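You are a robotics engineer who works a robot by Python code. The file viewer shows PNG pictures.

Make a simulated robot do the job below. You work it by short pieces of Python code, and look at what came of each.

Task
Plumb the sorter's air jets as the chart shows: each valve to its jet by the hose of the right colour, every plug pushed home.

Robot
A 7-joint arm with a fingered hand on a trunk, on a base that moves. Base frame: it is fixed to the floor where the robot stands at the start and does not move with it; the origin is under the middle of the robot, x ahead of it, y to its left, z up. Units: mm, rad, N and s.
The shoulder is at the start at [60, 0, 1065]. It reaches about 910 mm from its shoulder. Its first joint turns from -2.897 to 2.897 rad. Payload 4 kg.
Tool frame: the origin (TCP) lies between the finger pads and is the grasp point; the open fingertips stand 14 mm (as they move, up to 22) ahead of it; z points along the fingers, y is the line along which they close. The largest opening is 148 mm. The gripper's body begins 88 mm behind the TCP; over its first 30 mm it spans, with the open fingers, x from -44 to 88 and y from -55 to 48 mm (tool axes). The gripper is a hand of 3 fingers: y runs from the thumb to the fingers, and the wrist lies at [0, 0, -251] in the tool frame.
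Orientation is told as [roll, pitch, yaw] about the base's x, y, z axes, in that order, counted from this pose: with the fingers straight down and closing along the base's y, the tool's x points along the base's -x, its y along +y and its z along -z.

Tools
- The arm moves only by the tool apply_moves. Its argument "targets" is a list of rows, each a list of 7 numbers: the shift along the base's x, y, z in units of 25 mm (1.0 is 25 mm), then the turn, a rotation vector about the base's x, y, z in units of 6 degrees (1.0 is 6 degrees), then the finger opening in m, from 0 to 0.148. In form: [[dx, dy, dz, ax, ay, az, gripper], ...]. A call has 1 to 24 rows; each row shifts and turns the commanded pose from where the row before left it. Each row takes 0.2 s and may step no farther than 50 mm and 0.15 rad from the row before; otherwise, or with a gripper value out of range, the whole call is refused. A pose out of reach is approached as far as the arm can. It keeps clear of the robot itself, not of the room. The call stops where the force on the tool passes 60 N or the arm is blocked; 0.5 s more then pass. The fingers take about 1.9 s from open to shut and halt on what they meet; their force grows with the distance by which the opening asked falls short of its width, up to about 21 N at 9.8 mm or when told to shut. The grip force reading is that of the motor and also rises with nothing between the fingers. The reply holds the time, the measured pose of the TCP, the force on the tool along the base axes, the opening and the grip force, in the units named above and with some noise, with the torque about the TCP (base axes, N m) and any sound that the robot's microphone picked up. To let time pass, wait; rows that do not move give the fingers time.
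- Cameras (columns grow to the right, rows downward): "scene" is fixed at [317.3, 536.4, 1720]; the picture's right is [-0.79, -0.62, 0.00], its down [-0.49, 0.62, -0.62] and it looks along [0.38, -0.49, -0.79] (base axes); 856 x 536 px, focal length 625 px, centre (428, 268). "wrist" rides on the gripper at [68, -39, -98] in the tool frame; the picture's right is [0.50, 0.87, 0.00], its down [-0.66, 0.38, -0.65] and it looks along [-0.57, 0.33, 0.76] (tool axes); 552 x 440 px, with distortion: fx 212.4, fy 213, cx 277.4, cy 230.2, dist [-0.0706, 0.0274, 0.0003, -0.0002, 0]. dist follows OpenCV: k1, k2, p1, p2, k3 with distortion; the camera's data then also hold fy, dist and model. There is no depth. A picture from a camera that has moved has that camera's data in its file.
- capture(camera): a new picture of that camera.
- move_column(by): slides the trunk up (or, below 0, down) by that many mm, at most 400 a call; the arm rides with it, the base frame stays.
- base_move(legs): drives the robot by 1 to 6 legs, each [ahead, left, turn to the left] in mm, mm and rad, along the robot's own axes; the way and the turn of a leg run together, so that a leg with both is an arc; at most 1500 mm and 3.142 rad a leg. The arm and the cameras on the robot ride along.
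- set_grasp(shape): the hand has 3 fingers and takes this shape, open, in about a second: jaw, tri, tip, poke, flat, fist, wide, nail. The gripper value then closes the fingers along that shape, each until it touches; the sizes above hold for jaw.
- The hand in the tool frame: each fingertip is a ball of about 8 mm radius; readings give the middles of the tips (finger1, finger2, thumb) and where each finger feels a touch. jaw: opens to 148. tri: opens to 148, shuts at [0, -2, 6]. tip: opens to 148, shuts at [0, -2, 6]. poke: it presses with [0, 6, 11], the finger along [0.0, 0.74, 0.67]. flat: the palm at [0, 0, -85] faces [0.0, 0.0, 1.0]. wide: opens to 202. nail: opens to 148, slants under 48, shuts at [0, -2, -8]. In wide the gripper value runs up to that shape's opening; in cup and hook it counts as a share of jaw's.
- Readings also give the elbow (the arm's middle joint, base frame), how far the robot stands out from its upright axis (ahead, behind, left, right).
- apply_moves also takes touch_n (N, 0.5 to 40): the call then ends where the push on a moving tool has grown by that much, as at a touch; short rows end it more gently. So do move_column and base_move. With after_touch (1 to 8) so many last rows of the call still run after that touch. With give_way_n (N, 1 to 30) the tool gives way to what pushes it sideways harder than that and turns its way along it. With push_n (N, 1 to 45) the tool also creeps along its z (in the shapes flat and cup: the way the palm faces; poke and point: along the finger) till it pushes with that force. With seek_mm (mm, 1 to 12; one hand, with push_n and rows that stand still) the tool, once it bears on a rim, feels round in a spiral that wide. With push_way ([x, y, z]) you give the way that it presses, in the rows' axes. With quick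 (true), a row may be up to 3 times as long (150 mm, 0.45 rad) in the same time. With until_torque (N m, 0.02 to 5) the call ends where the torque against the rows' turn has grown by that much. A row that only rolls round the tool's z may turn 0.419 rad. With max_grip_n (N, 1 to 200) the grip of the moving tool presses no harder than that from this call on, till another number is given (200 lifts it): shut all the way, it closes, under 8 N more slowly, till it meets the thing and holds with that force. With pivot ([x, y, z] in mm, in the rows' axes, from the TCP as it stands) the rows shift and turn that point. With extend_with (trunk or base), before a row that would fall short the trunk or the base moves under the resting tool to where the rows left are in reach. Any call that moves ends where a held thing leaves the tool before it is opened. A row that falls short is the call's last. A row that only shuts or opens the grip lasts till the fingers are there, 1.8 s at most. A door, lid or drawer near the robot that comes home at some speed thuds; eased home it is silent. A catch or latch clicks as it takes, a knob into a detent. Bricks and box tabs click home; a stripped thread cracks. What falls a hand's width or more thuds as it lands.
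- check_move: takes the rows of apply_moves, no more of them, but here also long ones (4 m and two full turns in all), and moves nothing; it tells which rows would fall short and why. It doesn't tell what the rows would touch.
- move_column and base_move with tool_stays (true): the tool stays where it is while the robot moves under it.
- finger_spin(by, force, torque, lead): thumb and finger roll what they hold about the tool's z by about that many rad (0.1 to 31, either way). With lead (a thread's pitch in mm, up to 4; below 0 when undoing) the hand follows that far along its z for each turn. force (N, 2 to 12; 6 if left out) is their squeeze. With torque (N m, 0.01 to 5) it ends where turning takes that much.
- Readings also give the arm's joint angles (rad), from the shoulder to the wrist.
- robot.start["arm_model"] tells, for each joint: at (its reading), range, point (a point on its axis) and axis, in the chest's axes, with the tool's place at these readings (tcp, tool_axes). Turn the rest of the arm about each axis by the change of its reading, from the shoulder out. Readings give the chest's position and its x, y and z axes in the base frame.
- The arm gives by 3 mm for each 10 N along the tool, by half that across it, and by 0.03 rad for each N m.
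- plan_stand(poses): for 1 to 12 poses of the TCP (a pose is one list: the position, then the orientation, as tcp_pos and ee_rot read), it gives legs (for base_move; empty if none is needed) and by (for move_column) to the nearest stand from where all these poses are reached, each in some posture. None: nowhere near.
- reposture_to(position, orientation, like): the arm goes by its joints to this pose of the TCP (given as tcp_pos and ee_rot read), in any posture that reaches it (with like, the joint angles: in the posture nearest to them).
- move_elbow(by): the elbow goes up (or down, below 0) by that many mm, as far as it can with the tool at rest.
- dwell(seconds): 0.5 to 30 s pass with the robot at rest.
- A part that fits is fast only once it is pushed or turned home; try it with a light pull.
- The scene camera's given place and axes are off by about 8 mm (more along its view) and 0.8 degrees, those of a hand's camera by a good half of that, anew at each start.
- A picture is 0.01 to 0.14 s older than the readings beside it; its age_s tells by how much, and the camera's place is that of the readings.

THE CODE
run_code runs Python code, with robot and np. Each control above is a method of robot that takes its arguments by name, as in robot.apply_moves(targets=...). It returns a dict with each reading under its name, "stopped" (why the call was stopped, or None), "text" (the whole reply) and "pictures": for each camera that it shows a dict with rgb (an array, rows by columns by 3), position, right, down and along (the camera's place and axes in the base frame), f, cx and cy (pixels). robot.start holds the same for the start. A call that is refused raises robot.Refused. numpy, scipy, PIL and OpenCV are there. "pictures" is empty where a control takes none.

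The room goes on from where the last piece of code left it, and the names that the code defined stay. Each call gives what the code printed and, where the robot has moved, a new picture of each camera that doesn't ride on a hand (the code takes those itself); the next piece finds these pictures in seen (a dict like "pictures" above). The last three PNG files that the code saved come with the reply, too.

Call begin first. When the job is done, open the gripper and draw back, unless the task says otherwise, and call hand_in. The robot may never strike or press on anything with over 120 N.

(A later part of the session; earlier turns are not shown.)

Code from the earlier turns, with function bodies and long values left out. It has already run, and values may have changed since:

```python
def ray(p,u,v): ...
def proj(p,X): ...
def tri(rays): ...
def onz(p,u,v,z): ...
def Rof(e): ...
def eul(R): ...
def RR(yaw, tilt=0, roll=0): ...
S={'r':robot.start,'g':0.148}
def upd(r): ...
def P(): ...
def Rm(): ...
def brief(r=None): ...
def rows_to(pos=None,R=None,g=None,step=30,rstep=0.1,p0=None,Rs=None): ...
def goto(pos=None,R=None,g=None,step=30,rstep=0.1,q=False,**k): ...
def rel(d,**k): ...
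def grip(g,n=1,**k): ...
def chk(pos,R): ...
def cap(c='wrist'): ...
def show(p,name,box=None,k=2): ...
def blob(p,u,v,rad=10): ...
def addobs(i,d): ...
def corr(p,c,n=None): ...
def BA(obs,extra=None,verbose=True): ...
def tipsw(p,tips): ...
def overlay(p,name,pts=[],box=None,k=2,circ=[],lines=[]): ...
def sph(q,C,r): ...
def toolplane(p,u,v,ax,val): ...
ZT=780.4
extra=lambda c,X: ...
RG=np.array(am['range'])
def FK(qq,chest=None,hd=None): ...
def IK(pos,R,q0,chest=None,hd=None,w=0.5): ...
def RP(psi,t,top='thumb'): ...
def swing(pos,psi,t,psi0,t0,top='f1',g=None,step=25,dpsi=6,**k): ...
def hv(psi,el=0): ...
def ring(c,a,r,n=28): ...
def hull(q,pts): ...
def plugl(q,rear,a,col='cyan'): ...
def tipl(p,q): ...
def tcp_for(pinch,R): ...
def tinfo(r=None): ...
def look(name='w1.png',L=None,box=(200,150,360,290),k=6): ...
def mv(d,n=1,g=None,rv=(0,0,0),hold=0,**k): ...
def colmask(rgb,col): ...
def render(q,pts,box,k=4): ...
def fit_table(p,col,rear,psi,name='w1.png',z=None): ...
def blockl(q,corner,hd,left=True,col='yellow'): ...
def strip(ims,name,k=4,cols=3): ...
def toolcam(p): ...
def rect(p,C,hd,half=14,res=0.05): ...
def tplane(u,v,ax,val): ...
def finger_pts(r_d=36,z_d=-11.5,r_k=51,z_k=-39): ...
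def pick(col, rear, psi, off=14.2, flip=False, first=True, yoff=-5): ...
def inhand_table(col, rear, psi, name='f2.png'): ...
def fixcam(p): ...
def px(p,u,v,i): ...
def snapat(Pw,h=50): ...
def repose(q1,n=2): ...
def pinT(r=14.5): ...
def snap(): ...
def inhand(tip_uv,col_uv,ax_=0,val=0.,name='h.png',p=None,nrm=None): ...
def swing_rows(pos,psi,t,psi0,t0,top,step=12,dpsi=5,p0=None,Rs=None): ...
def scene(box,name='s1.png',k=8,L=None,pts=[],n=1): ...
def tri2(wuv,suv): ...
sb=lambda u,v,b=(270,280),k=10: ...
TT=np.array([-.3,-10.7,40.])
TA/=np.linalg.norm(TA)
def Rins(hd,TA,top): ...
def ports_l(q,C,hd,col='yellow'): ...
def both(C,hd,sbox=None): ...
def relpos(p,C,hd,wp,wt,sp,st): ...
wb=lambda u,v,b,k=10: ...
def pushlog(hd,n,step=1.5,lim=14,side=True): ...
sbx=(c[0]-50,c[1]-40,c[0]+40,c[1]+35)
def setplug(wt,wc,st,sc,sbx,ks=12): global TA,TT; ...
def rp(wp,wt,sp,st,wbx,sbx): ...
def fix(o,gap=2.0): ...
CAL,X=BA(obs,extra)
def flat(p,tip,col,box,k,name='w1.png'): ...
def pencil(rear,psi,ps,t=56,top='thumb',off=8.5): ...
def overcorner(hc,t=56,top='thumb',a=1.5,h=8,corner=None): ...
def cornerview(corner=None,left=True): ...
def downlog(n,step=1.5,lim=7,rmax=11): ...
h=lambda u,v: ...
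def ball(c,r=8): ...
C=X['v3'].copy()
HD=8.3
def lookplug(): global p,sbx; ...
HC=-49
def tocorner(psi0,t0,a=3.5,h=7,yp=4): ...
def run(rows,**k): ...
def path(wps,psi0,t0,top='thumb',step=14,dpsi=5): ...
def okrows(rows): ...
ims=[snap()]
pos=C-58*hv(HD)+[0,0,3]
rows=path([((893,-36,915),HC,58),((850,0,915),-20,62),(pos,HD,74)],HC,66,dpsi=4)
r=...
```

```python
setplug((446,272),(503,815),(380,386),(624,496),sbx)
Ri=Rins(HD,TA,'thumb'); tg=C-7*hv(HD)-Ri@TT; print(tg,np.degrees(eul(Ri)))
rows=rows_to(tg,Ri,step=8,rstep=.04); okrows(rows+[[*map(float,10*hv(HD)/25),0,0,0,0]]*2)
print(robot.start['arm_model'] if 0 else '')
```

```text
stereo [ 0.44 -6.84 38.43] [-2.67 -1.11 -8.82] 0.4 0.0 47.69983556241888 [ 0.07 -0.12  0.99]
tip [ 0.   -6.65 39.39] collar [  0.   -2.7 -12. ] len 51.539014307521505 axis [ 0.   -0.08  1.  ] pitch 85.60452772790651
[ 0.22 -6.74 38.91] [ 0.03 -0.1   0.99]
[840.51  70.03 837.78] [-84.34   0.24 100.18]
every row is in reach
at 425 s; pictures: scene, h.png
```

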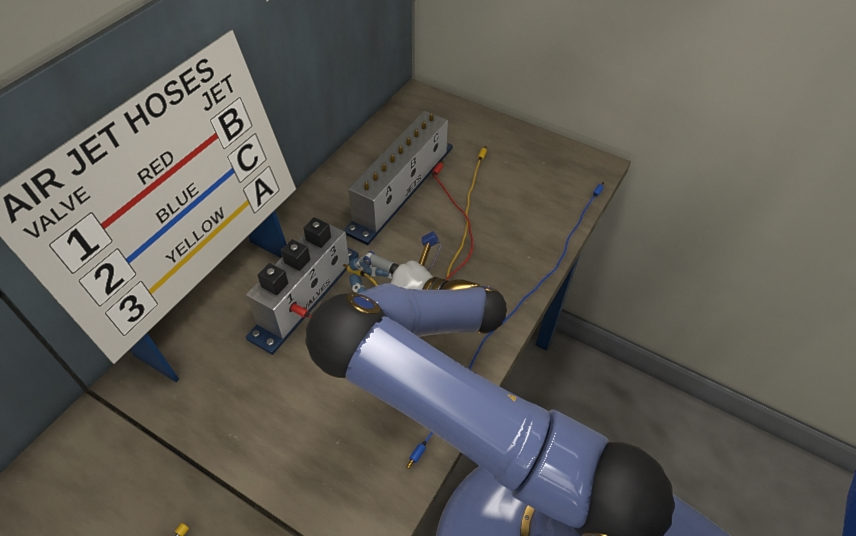

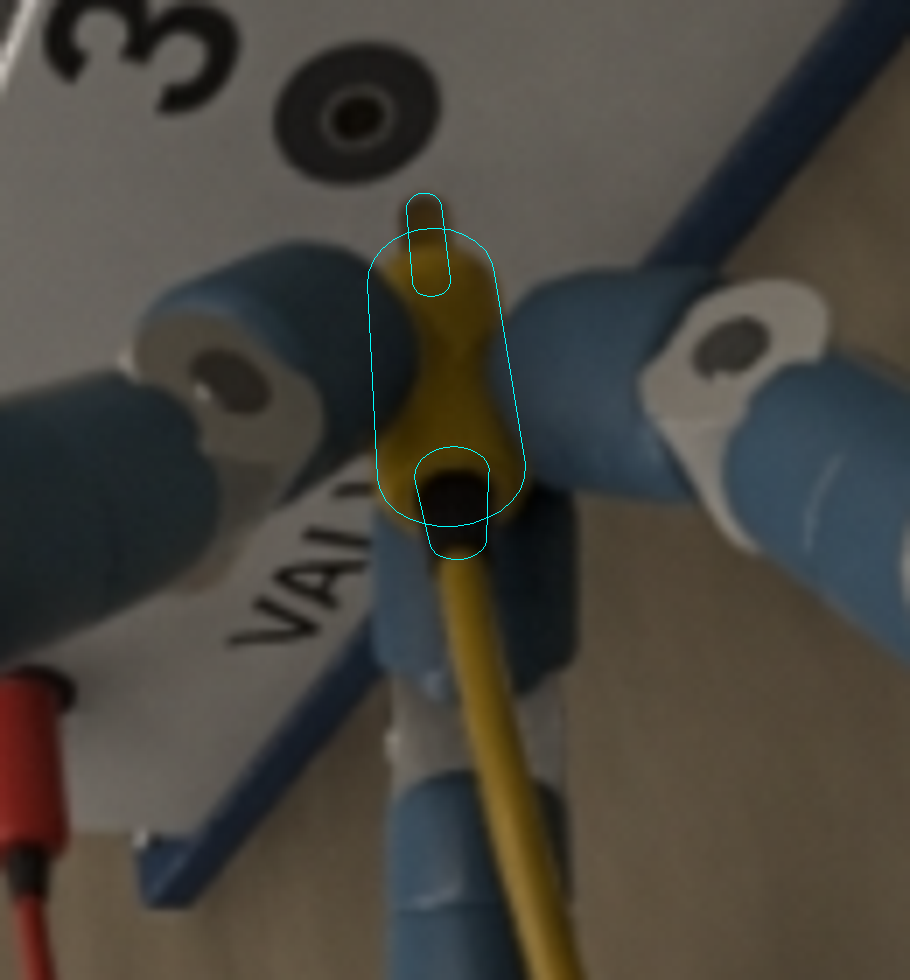

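```python
TA=np.array([0.015,-0.1,0.995]); TA/=np.linalg.norm(TA)
Ri=Rins(HD,TA,'thumb'); tg=C-8*hv(HD)-Ri@TT
goto(tg-4*hv(HD),Ri,step=6,rstep=.03,touch_n=3); mv(tg-P(),2,hold=2,touch_n=3); print(S['r']['joint angles'])
p=both(C,HD)
```

```text
t 427.2 pos [833.2, 70.5, 840.3] rot [-83.9   0.1  99.5] F [0.4, -0.3, 0.5] T [0.01, 0.0, 0.0] open 13.3 gf 13.7 stop None
    ['touch: [[4.1, 0.8, 5.0], [-4.7, 1.1, 3.4], [-0.2, -10.5, 5.6]]', "joints allow a turn about the tool's z of: [4.712, -3.491]"]
t 428.2 pos [840.7, 70.0, 837.4] rot [-84.1  -0.1  99.5] F [0.1, -0.3, -0.1] T [0.0, 0.02, -0.02] open 13.3 gf 14.2 stop None
    ['mean force: [0.16, 0.01, 0.16]', 'touch: [[3.8, 1.2, 5.2], [-5.9, 0.5, 3.9], [-0.9, -11.6, 6.4]]', "joints allow a turn about the tool's z of: [4.712, -3.491]"]
tips [[8.0, 4.9, 5.3], [-8.8, 3.4, 4.6], [0.7, -15.2, 4.6]] touch [[3.8, 1.2, 5.2], [-5.9, 0.5, 3.9], [-0.9, -11.6, 6.4]] meanF [0.16, 0.01, 0.16]
[0.007, 1.285, -0.614, 2.0, 2.773, 1.761, 0.515]
tip rel port: ahead -6.8 left -0.6 up -0.6 axis [ 8.61 -0.21]
wbox (np.int64(230), np.int64(153), np.int64(320), np.int64(253))
sbox (np.int64(314), np.int64(234), np.int64(384), np.int64(294))
at 428 s; pictures: scene, w1.png, s1.png
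```

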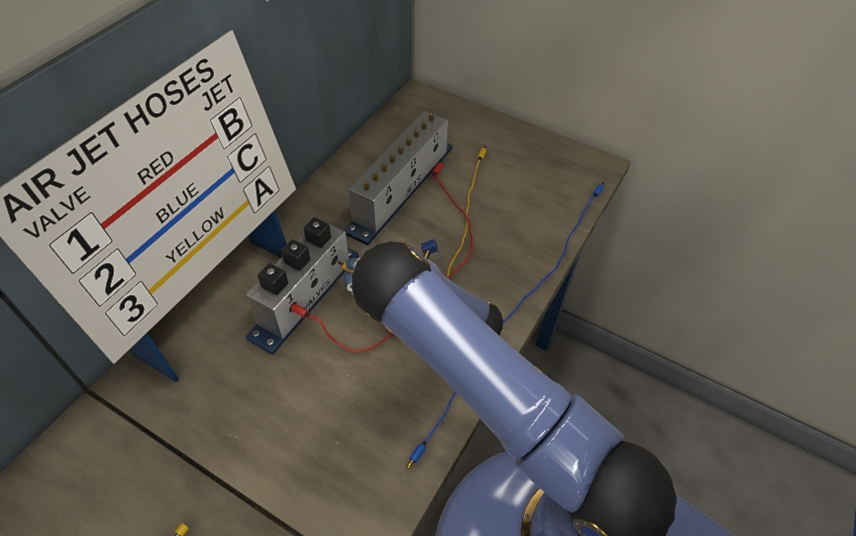

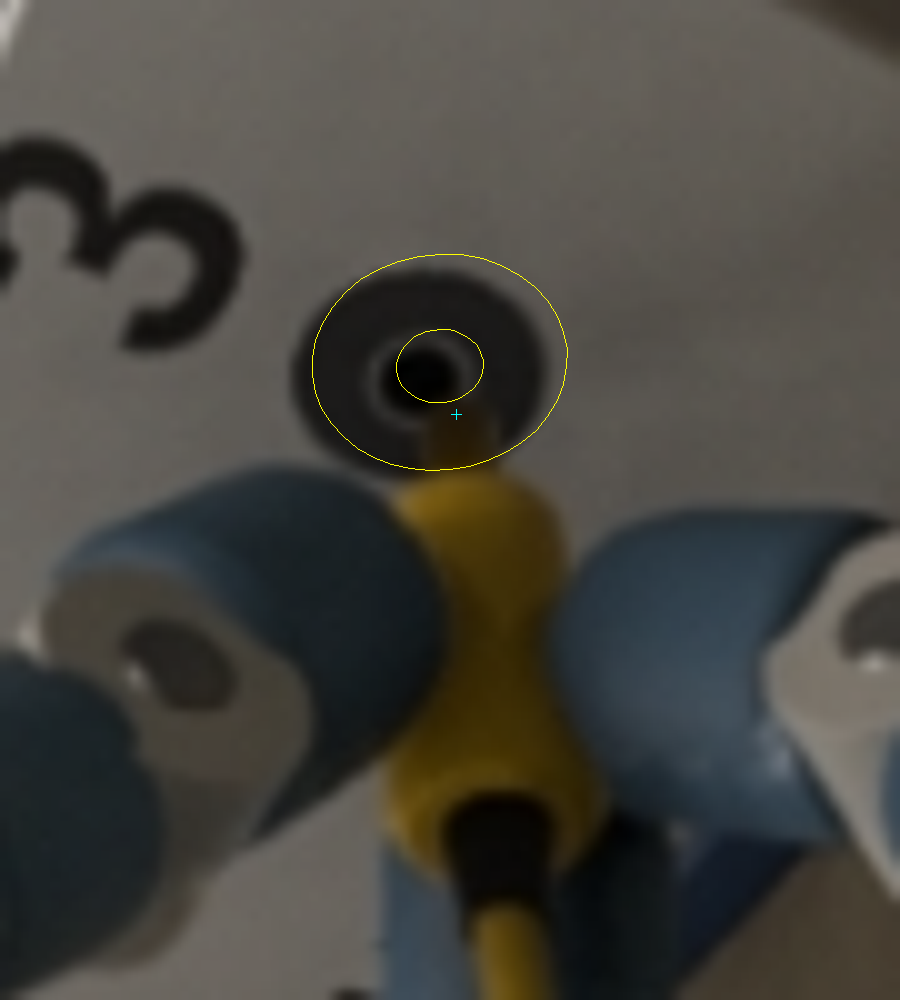

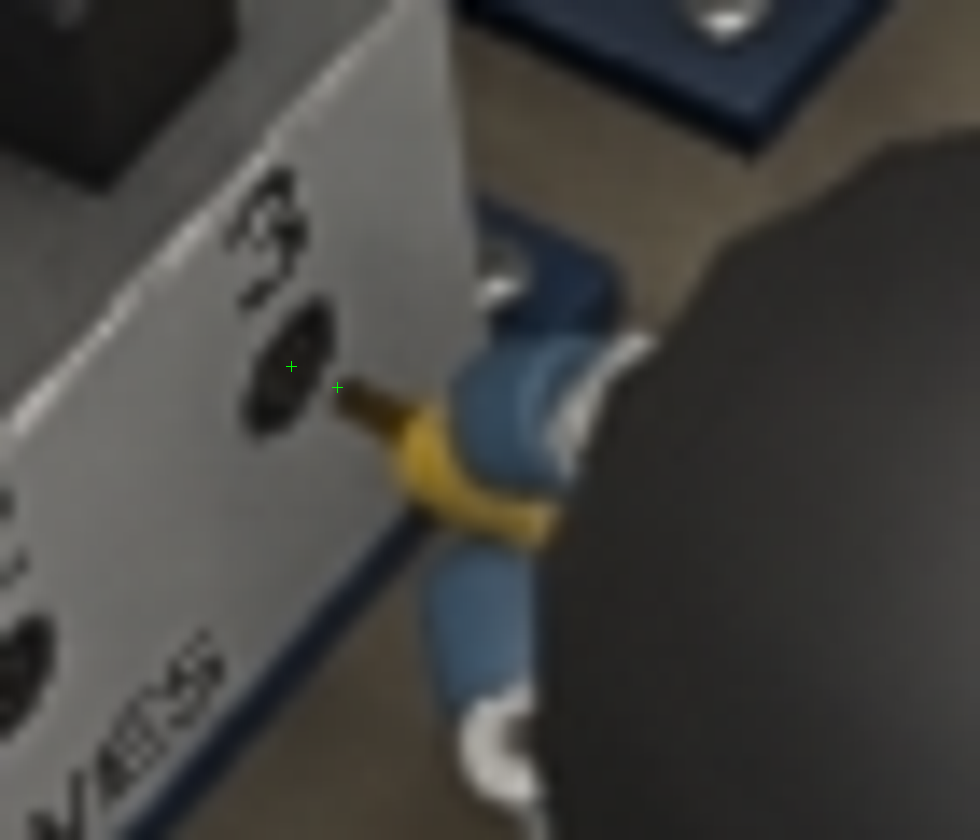

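```python
o=rp((418,376),(457,420),(289,367),(341,394),(230,153),(314,234))
fix(o,2.5); p=both(C,HD)
```

```text
tip rel port (ahead,left,up) [-6.73 -1.53 -2.14] [0.1, 0.1, 0.1, 0.4]
t 429.1 pos [844.9, 73.1, 838.7] rot [-84.1   0.1  99.5] F [0.6, -0.6, 0.0] T [-0.01, 0.0, 0.0] open 13.3 gf 13.6 stop None
    ['mean force: [0.48, 0.35, -0.71]', 'touch: [[4.2, 1.1, 5.5], [-5.2, 1.3, 4.1], [0.1, -11.9, 6.0]]', "joints allow a turn about the tool's z of: [4.712, -3.491]"]
tips [[8.0, 4.9, 5.3], [-8.8, 3.4, 4.6], [0.7, -15.2, 4.6]] touch [[4.2, 1.1, 5.5], [-5.2, 1.3, 4.1], [0.1, -11.9, 6.0]] meanF [0.48, 0.35, -0.71]
tip rel port: ahead -2.2 left 1.9 up 0.7 axis [ 8.61 -0.21]
wbox (np.int64(230), np.int64(153), np.int64(320), np.int64(253))
sbox (np.int64(314), np.int64(234), np.int64(384), np.int64(294))
at 429 s; pictures: scene, w1.png, s1.png
```

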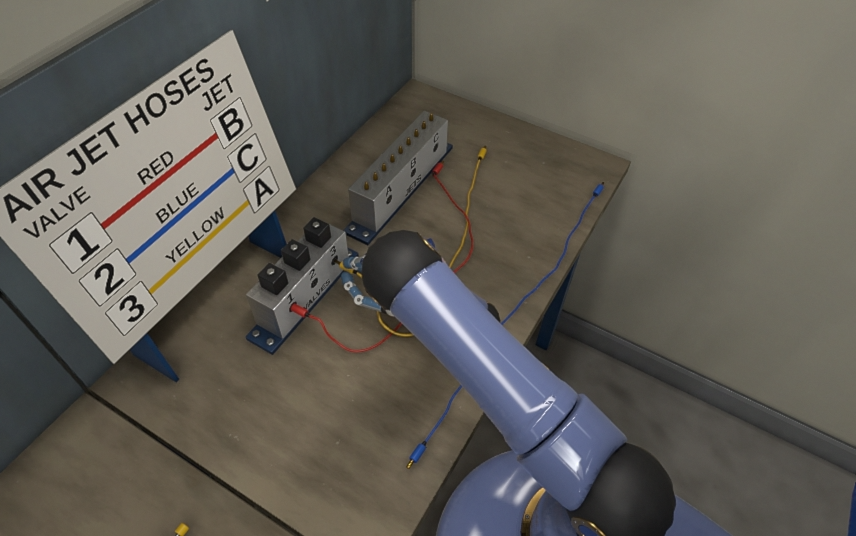

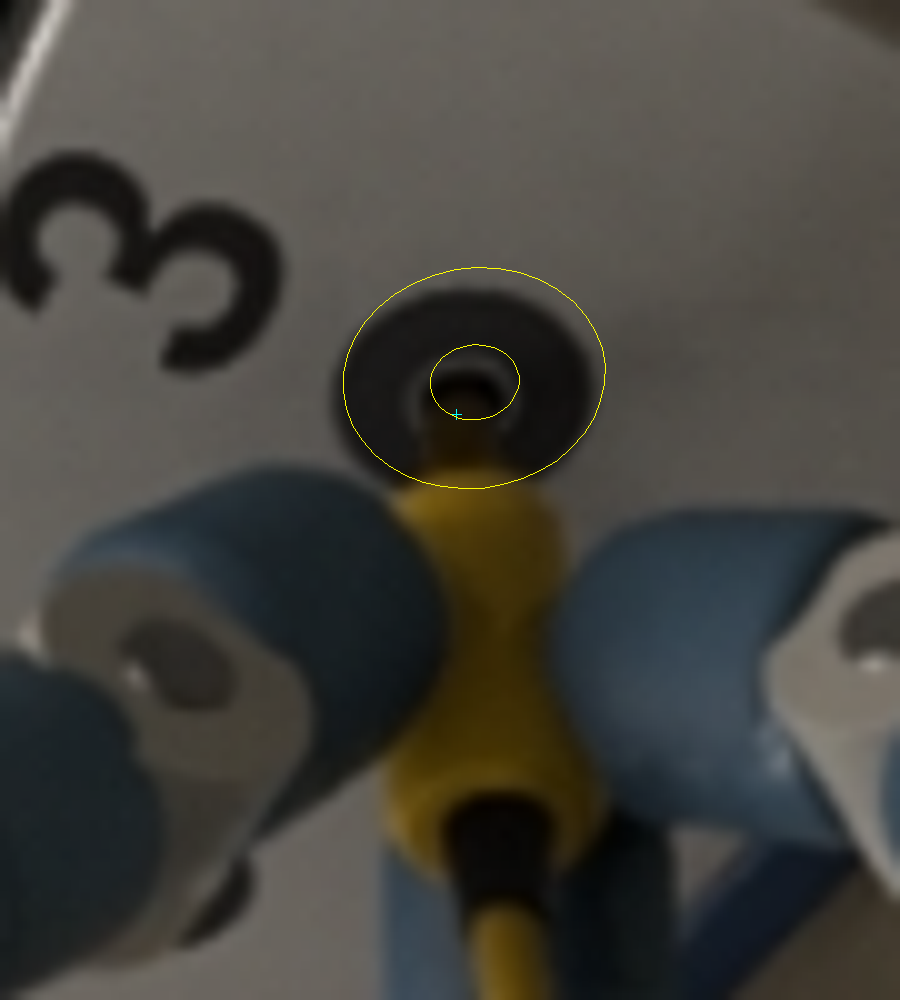

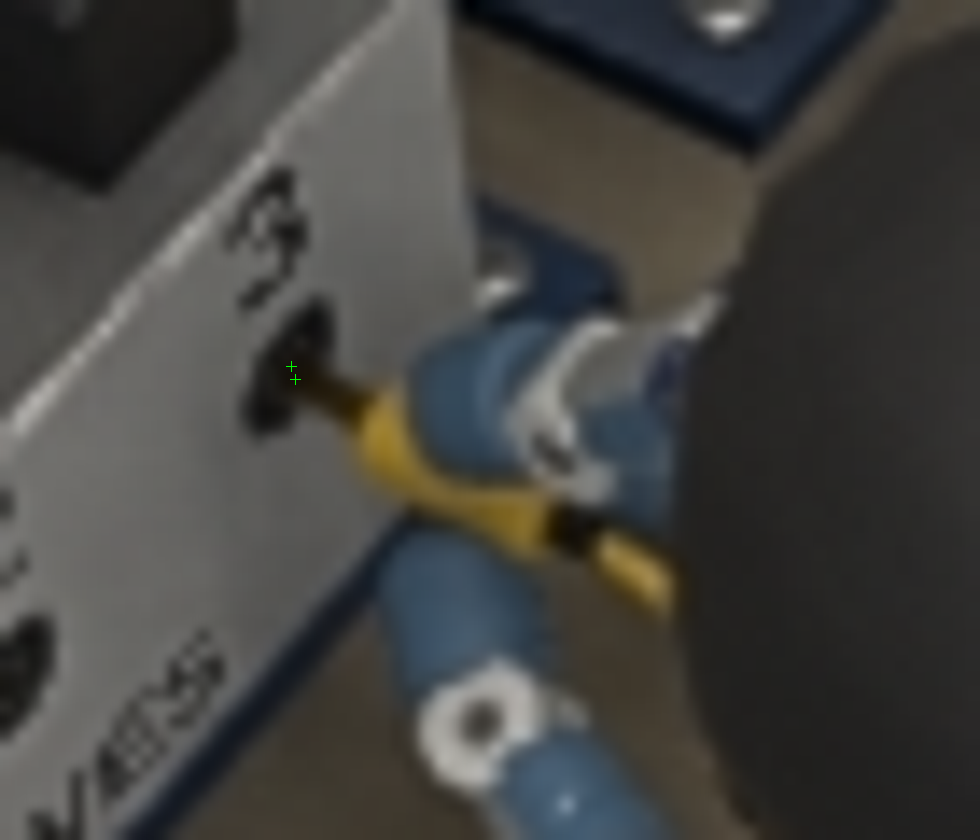

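```python
r=pushlog(HD,8,lim=9); tinfo()
```

```text
0 depth -0.9 push,left,up [ 0.36  0.42 -0.43] open 13.3 gf 14.7 [] None
1 depth 0.7 push,left,up [ 0.07  0.09 -0.21] open 13.3 gf 13.8 [] None
2 depth 3.6 push,left,up [ 1.28 -0.22  0.22] open 13.3 gf 14.2 [] None
3 depth 3.0 push,left,up [ 2.05 -0.39  0.15] open 13.9 gf 14.3 [] None
4 depth 4.5 push,left,up [3.94 0.22 0.08] open 13.5 gf 19.8 [] None
5 depth 5.0 push,left,up [4.85 0.18 0.13] open 13.5 gf 20.2 [] None
6 depth 7.2 push,left,up [3.18 0.38 1.61] open 13.5 gf 20.0 [] None
7 depth 7.6 push,left,up [ 3.9  -0.17  0.85] open 13.5 gf 19.8 [] None
tips [[6.7, 5.1, 5.4], [-10.2, 4.5, 4.8], [0.3, -16.3, 5.1]] touch [[4.0, 2.0, 4.0], [-6.0, 1.9, 4.4], [-1.0, -10.8, 5.4]] meanF [-3.83, -0.73, 0.85]
at 437 s; pictures: scene, w2.png
```

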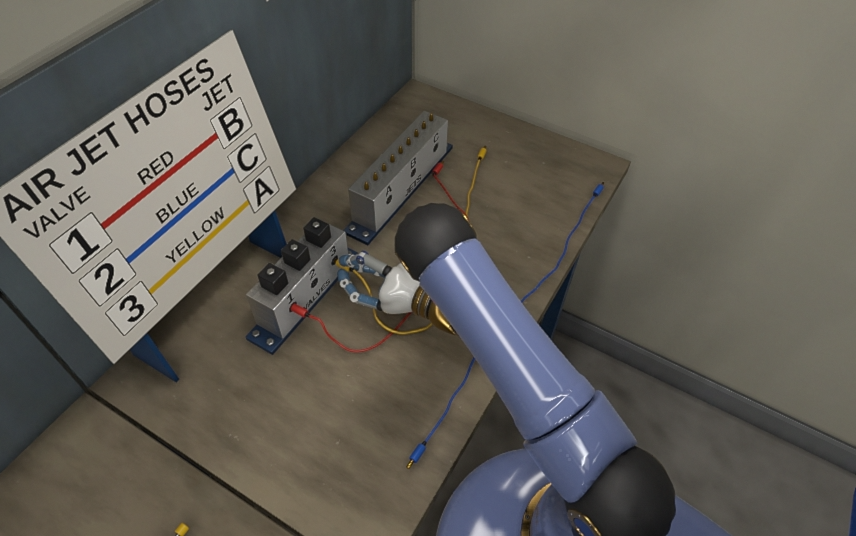

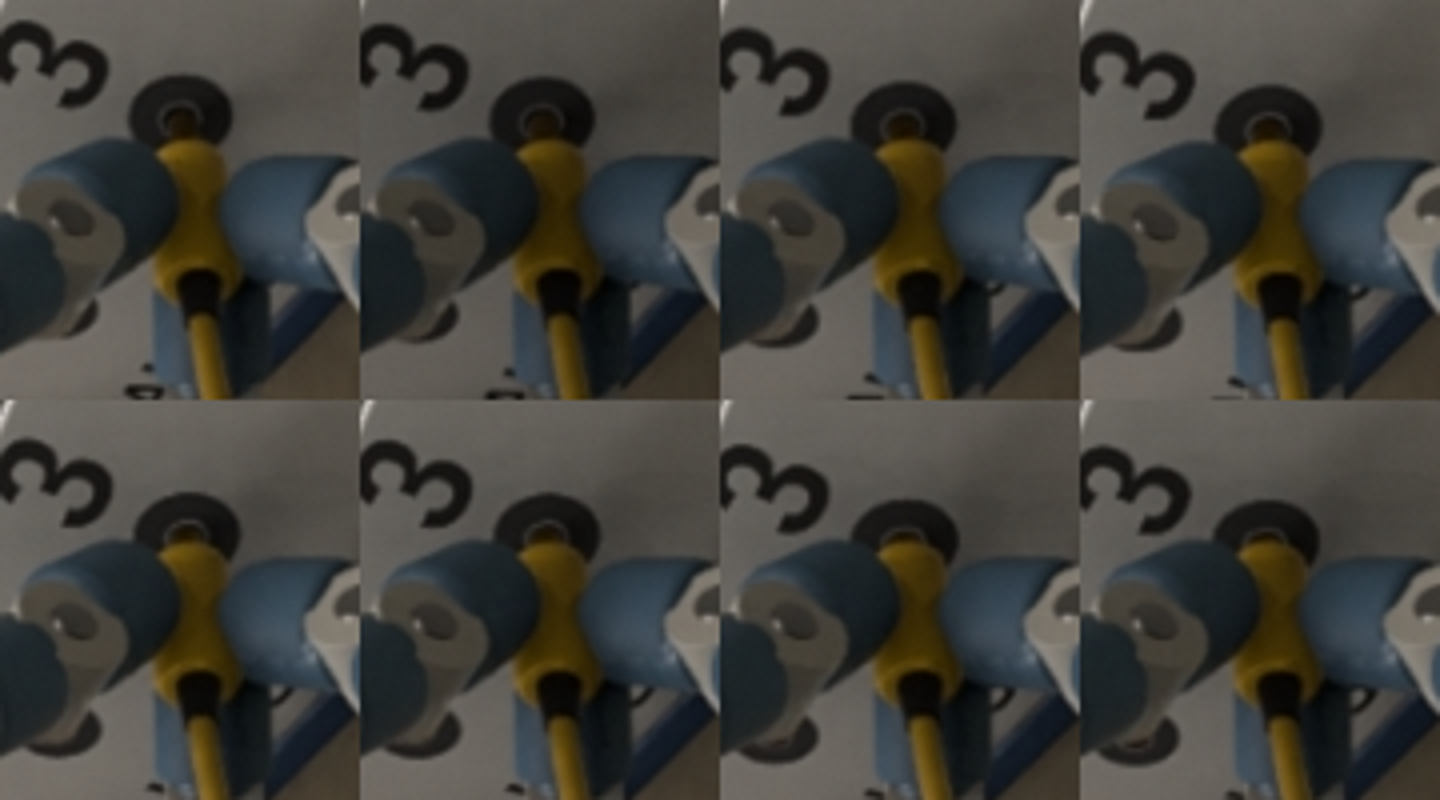

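```python
r=pushlog(HD,10,lim=18); tinfo(); scene((314,234,384,294),k=14,n=3)
```

```text
0 depth 8.6 push,left,up [6.41 0.33 1.85] open 13.6 gf 19.9 [] None
1 depth 8.6 push,left,up [8.4  0.16 1.93] open 13.9 gf 19.8 [] None
2 depth 9.1 push,left,up [10.04  0.32  1.3 ] open 13.9 gf 20.0 [] None
3 depth 10.4 push,left,up [11.67  0.6   1.39] open 14.0 gf 20.2 [] None
4 depth 11.0 push,left,up [10.13  0.43  1.46] open 13.7 gf 19.9 [] None
5 depth 14.2 push,left,up [9.85 0.6  1.47] open 13.7 gf 19.9 [] None
6 depth 14.6 push,left,up [10.66  0.39  1.17] open 13.7 gf 19.7 [] None
7 depth 14.8 push,left,up [13.38  1.18  1.32] open 13.7 gf 20.2 [] None
8 depth 14.7 push,left,up [18.39  2.09  3.2 ] open 14.1 gf 20.2 [] None
tips [[7.2, 5.3, 4.2], [-8.0, 5.0, 4.5], [0.1, -14.8, 4.9]] touch [[4.0, 2.1, 3.9], [-5.5, 0.6, 3.6], [-0.4, -11.7, 5.5]] meanF [-18.5, -0.59, 3.2]
at 445 s; pictures: scene, w2.png, s1.png
```

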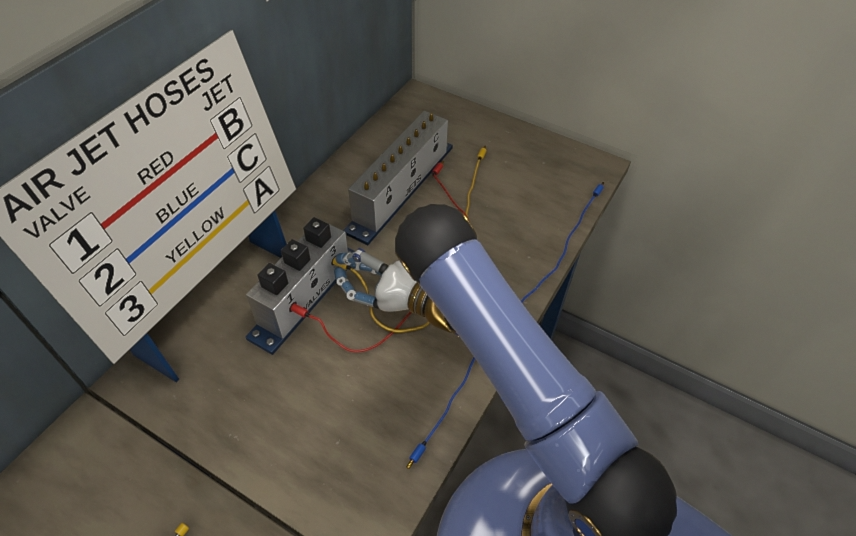

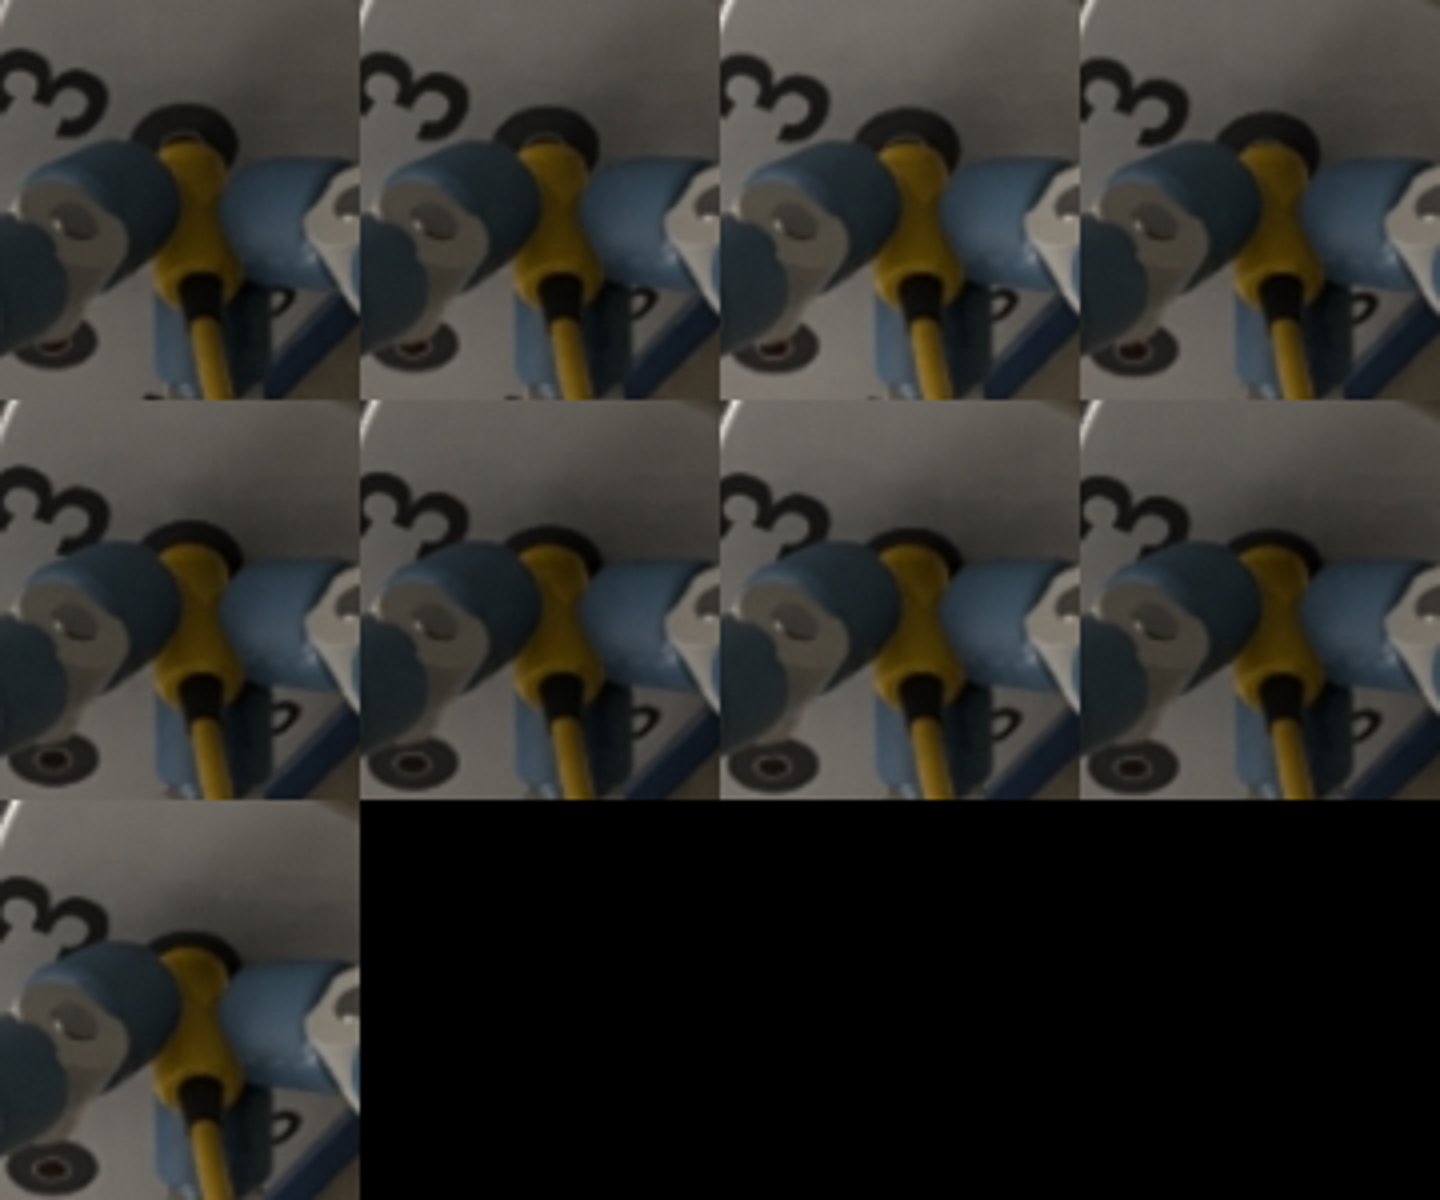

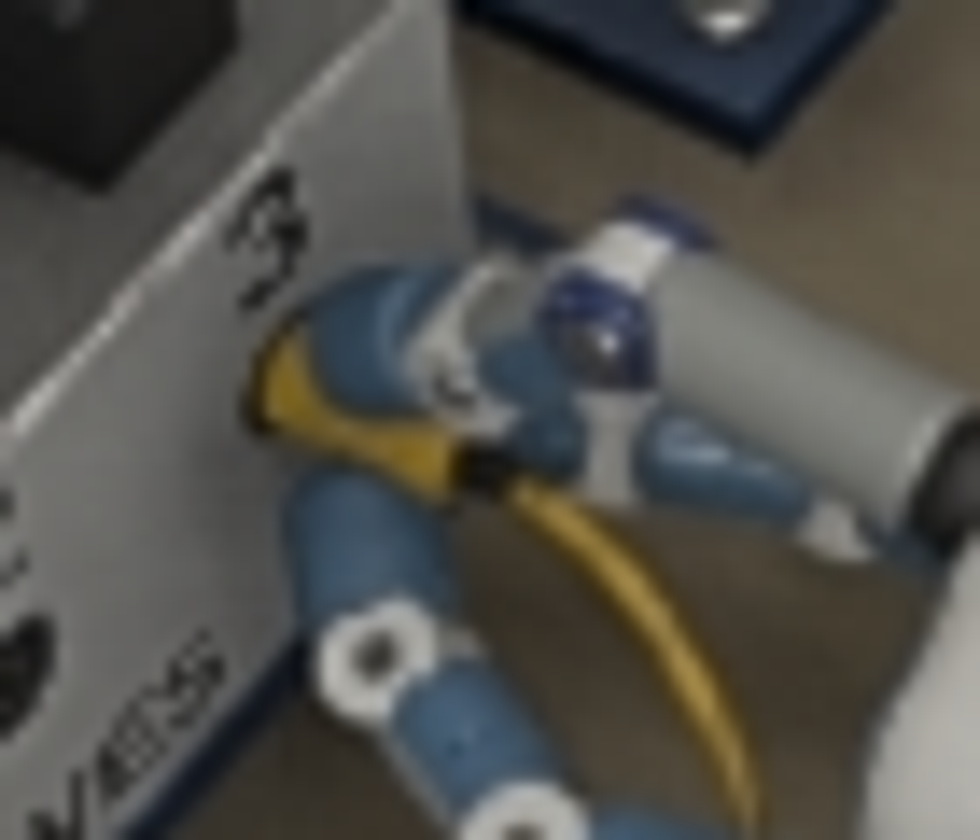

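```python
def release(hd,back=6):
    mv(-back*hv(hd),4,hold=3)
    for i in range(3):
        F=np.array(S['r']['mean force'])@hv(hd)
        if F>2.0: break
        mv(-1.2*hv(hd),1,hold=3)
    i0=snap()
    F=np.array(S['r']['mean force'])@hv(hd); print('pull',F)
    mv(max(F,0)*.35*hv(hd),1,hold=1)
    grip(0.032,2); i1=snap()
    mv(-22*hv(hd)+[0,0,4],3,touch_n=4); i2=snap()
    mv(-10*hv(hd)+[0,0,45],4,touch_n=4); strip([i0,i1,i2],'w2.png')
release(HD)
scene((270,230,400,360),k=7,n=2)
```

```text
t 446.3 pos [861.2, 74.5, 839.1] rot [-84.1   0.   99.5] F [-6.0, -1.1, 0.8] T [-0.01, -0.07, 0.0] open 14.1 gf 20.2 stop None
    ['mean force: [-5.78, -1.38, 0.61]', 'touch: [[3.8, 2.5, 4.0], [-4.4, 1.9, 3.4], [-0.1, -11.1, 5.2]]', "joints allow a turn about the tool's z of: [4.712, -3.491]"]
tips [[7.2, 5.3, 4.2], [-8.0, 5.0, 4.5], [0.1, -14.8, 4.9]] touch [[3.8, 2.5, 4.0], [-4.4, 1.9, 3.4], [-0.1, -11.1, 5.2]] meanF [-5.78, -1.38, 0.61]
t 447.2 pos [861.1, 74.6, 839.0] rot [-84.1   0.   99.5] F [-4.9, -2.5, 0.6] T [0.04, -0.07, 0.02] open 14.1 gf 20.2 stop None
    ['mean force: [-3.92, -2.05, 0.73]', 'touch: [[4.1, 2.4, 4.0], [-5.2, 1.1, 3.5], [0.4, -10.7, 5.0]]', "joints allow a turn about the tool's z of: [4.712, -3.491]"]
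tips [[7.5, 4.9, 5.2], [-8.0, 5.0, 4.5], [0.1, -14.8, 4.9]] touch [[4.1, 2.4, 4.0], [-5.2, 1.1, 3.5], [0.4, -10.7, 5.0]] meanF [-3.92, -2.05, 0.73]
t 448.1 pos [861.0, 74.6, 839.0] rot [-84.2  -0.1  99.4] F [-2.5, -2.2, 0.5] T [0.03, -0.08, -0.01] open 14.1 gf 19.8 stop None
    ['mean force: [-2.34, -1.36, 1.03]', 'touch: [[3.3, 2.1, 3.9], [-4.7, 1.2, 3.7], [0.4, -11.1, 5.1]]', "joints allow a turn about the tool's z of: [4.712, -3.491]"]
tips [[7.5, 4.9, 5.2], [-8.0, 5.0, 4.5], [0.1, -14.8, 4.9]] touch [[3.3, 2.1, 3.9], [-4.7, 1.2, 3.7], [0.4, -11.1, 5.1]] meanF [-2.34, -1.36, 1.03]
t 449.0 pos [860.7, 74.8, 839.0] rot [-84.2  -0.1  99.4] F [0.8, -2.2, 1.1] T [0.02, -0.04, -0.01] open 13.7 gf 20.3 stop None
    ['mean force: [0.8, -2.18, 0.9]', 'touch: [[3.9, 1.9, 4.7], [-5.3, 0.7, 4.6], [0.0, -11.2, 4.8]]', "joints allow a turn about the tool's z of: [4.712, -3.491]"]
tips [[7.5, 4.9, 5.2], [-8.0, 5.0, 4.5], [0.4, -15.8, 5.2]] touch [[3.9, 1.9, 4.7], [-5.3, 0.7, 4.6], [0.0, -11.2, 4.8]] meanF [0.8, -2.18, 0.9]
pull 0.47692411307305405
t 449.5 pos [860.7, 74.9, 839.0] rot [-84.2  -0.1  99.4] F [0.9, -2.2, 0.4] T [0.01, -0.07, -0.04] open 13.7 gf 20.1 stop None
    ['touch: [[4.4, 1.7, 4.4], [-5.0, 0.8, 4.1], [-0.3, -10.8, 4.9]]', "joints allow a turn about the tool's z of: [4.712, -3.491]"]
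tips [[7.5, 4.9, 5.2], [-8.0, 5.0, 4.5], [0.4, -15.8, 5.2]] touch [[4.4, 1.7, 4.4], [-5.0, 0.8, 4.1], [-0.3, -10.8, 4.9]] meanF None
t 450.7 pos [860.4, 75.8, 838.7] rot [-84.1   0.1  99.5] F [-0.5, 0.7, -0.1] T [0.01, -0.01, -0.01] open 32.1 gf 0.0 stop None
    ['mean force: [0.3, -0.74, 0.58]', "joints allow a turn about the tool's z of: [4.712, -3.491]"]
t 452.0 pos [839.2, 70.6, 842.6] rot [-84.    0.1  99.5] F [-0.2, -0.7, -0.3] T [0.0, 0.0, 0.0] open 32.1 gf 0.1 stop None
    ["joints allow a turn about the tool's z of: [4.712, -3.665]"]
tips [[20.1, 12.0, 5.6], [-20.8, 12.2, 6.0], [-0.6, -23.8, 5.5]] touch None meanF None
t 454.3 pos [826.9, 71.2, 886.8] rot [-84.    0.2  99.5] F [0.8, 0.4, -0.4] T [0.02, -0.01, -0.01] open 32.1 gf 0.0 stop None
    ["joints allow a turn about the tool's z of: [4.712, -3.665]"]
tips [[20.1, 12.0, 5.6], [-20.8, 12.2, 6.0], [-0.6, -23.8, 5.5]] touch None meanF None
at 454 s; pictures: scene, w2.png, s1.png
```

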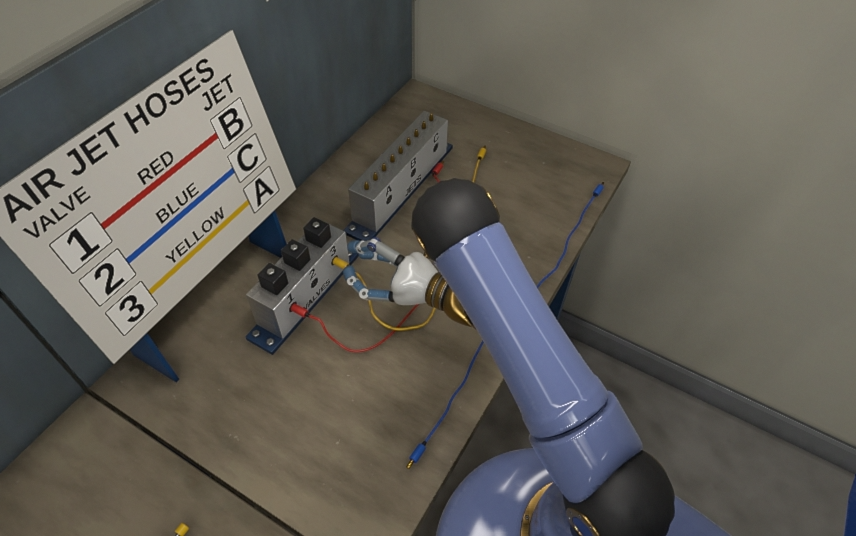

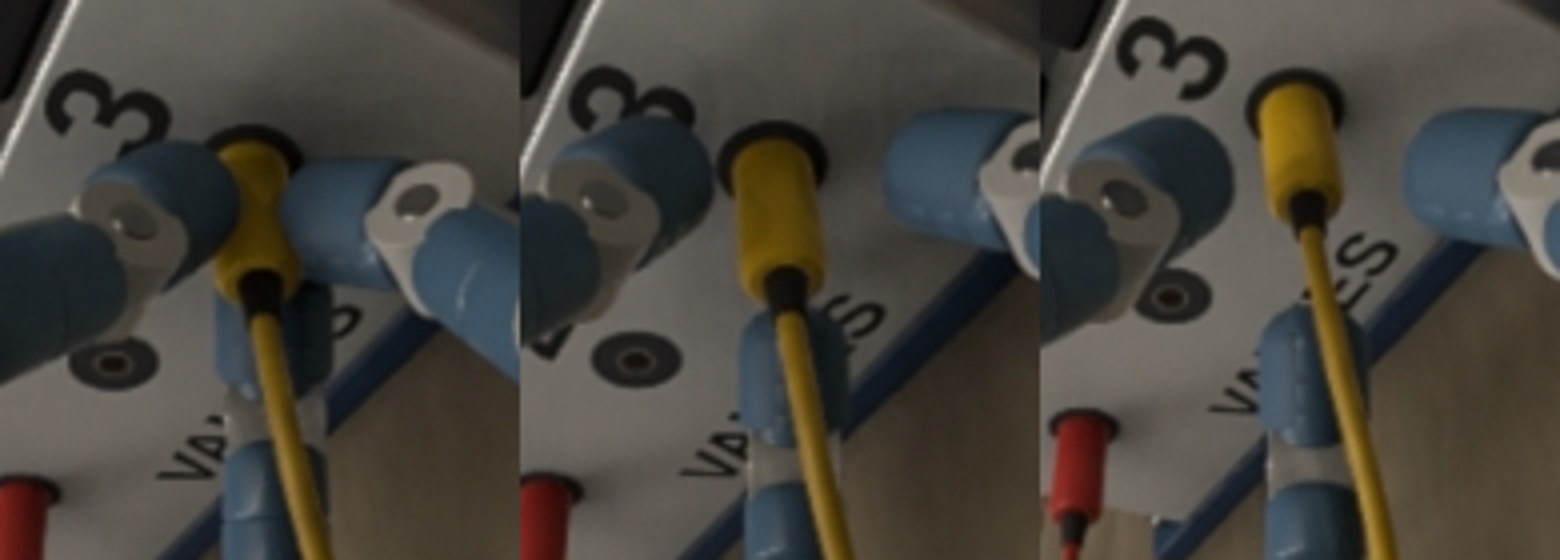

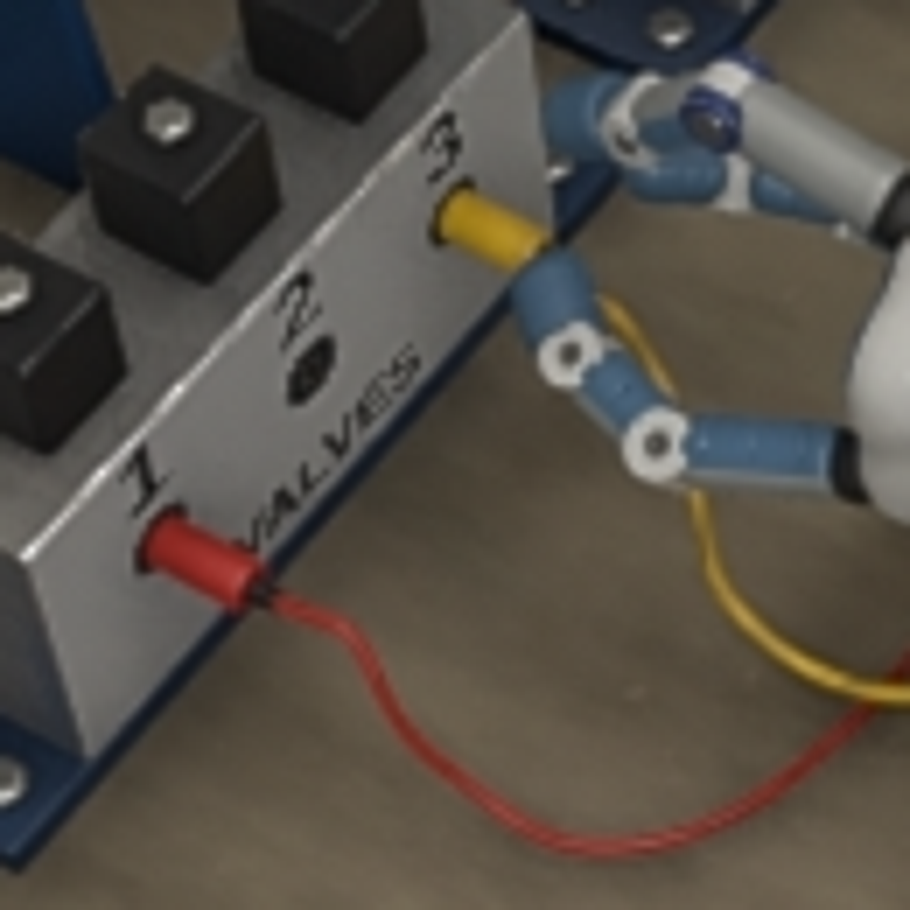

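```python
print(RG.T)
rows=path([((790,110,960),10,60)],9.5,84,step=20,dpsi=5)
if okrows(rows): r=run(rows); brief(r); print(r['joint angles'],r['elbow'])
r=upd(robot.base_move(legs=[[-130,0,0]])); brief(r); print(r['text'])
```

```text
[[-2.86 -1.47 -2.57  0.03 -2.86 -2.01 -3.  ]
 [ 2.86  2.06  2.57  2.57  2.86  2.01  3.  ]]
every row is in reach
t 455.8 pos [791.3, 107.7, 960.7] rot [-60.2  -0.1  99.9] F [0.1, 0.7, 0.2] T [-0.02, -0.02, -0.01] open 31.9 gf 0.1 stop None
    ["joints allow a turn about the tool's z of: [2.618, -4.712]"]
[0.002, 0.435, -0.565, 2.325, 2.173, 0.913, 0.576] [459.4, 207.7, 1353.0]
t 456.9 pos [660.3, 108.6, 961.1] rot [-60.3  -0.1 100. ] F [-0.9, 0.7, 0.1] T [-0.02, 0.01, -0.01] open 31.9 gf 0.1 stop None
clock: 456.9
tcp_pos: [660.3, 108.6, 961.1]
ee_rot: [-1.053, -0.001, 1.746]
wrist_force: [-0.9, 0.7, 0.1]
wrist_torque: [-0.02, 0.01, -0.01]
opening: 31.9
grasp_force: 0.1
shape: jaw
fingertips: [[20.1, 12.0, 5.6], [-20.8, 12.2, 6.0], [-0.6, -23.8, 5.5]]
joint angles: [0.002, 0.436, -0.564, 2.327, 2.175, 0.916, 0.574]
elbow: [331.8, 207.8, 1354.5]
trunk travel left (down, up): [-498.0, 92.0]
robot x, y, heading: [100.3, 231.4, 0.001]
stands out: [588.0, 348.0, 326.0, 310.0]
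chest position: [97.0, 228.6, 1063.4]
chest axes: [[1.0, 0.0045, 0.002], [-0.0045, 1.0, -0.0001], [-0.002, 0.0001, 1.0]]
at 457 s; pictures: scene
```

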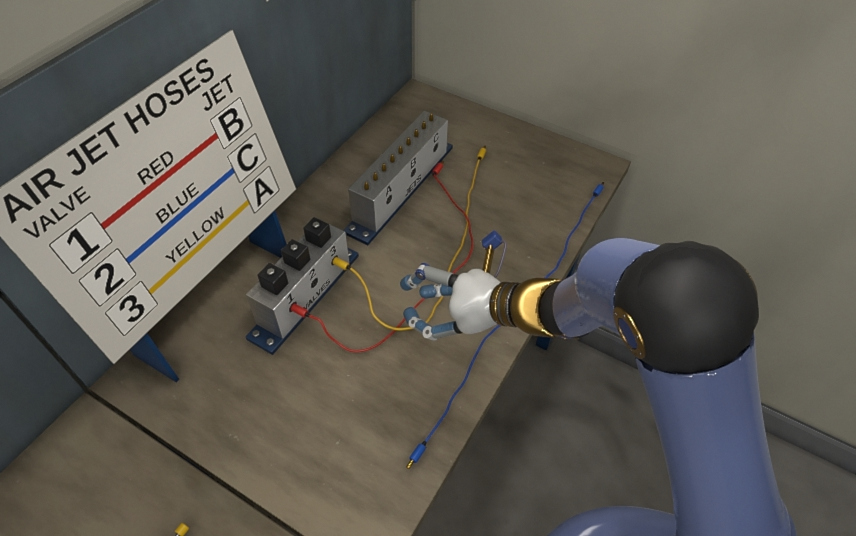

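```python
rows=path([((600,200,900),15,20),((565,240,860),20,0)],10,60,step=20,dpsi=5)
if okrows(rows):
    r=run(rows); brief(r); print(r['joint angles'],r['elbow'])
    r=upd(robot.set_grasp(shape='nail')); S['g']=0.148
    grip(0.045)
    Rd=RR(110); rear=np.array([566,232,ZT+6.5]); tg=rear+14.2*hv(110)-Rd@[0,-5,0]; tg[2]=ZT+35
    goto(tg,Rd,step=15); print(S['r']['joint angles'])
    p=cap(); overlay(p,'w1.png',k=6,box=(200,140,360,310),lines=plugl(corr(p,CAL),rear,hv(110)))
```

```text
every row is in reach
t 460.2 pos [566.1, 241.0, 859.9] rot [  0.5   0.2 110.1] F [0.1, 0.7, -0.7] T [0.01, -0.03, 0.0] open 31.9 gf 0.0 stop None
    ["joints allow a turn about the tool's z of: [1.047, -6.283]"]
[-0.646, 0.599, -0.764, 2.032, 0.6, 0.754, 2.307] [345.7, 335.6, 1327.3]
t 463.6 pos [566.4, 241.2, 860.0] rot [  0.3   0.  109.9] F [-0.2, 0.3, 0.0] T [0.03, 0.01, -0.03] open 46.9 gf 0.1 stop None
    ['mean force: [-0.04, 0.02, 0.2]', "joints allow a turn about the tool's z of: [1.047, -6.283]"]
t 464.8 pos [554.8, 241.6, 814.1] rot [  0.   -0.1 110. ] F [0.1, -1.1, 0.9] T [0.02, -0.03, -0.01] open 46.8 gf 0.0 stop None
    ["joints allow a turn about the tool's z of: [1.222, -6.283]"]
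[-0.576, 0.663, -0.663, 2.087, 0.71, 0.625, 2.213]
at 465 s; pictures: scene, w1.png
```

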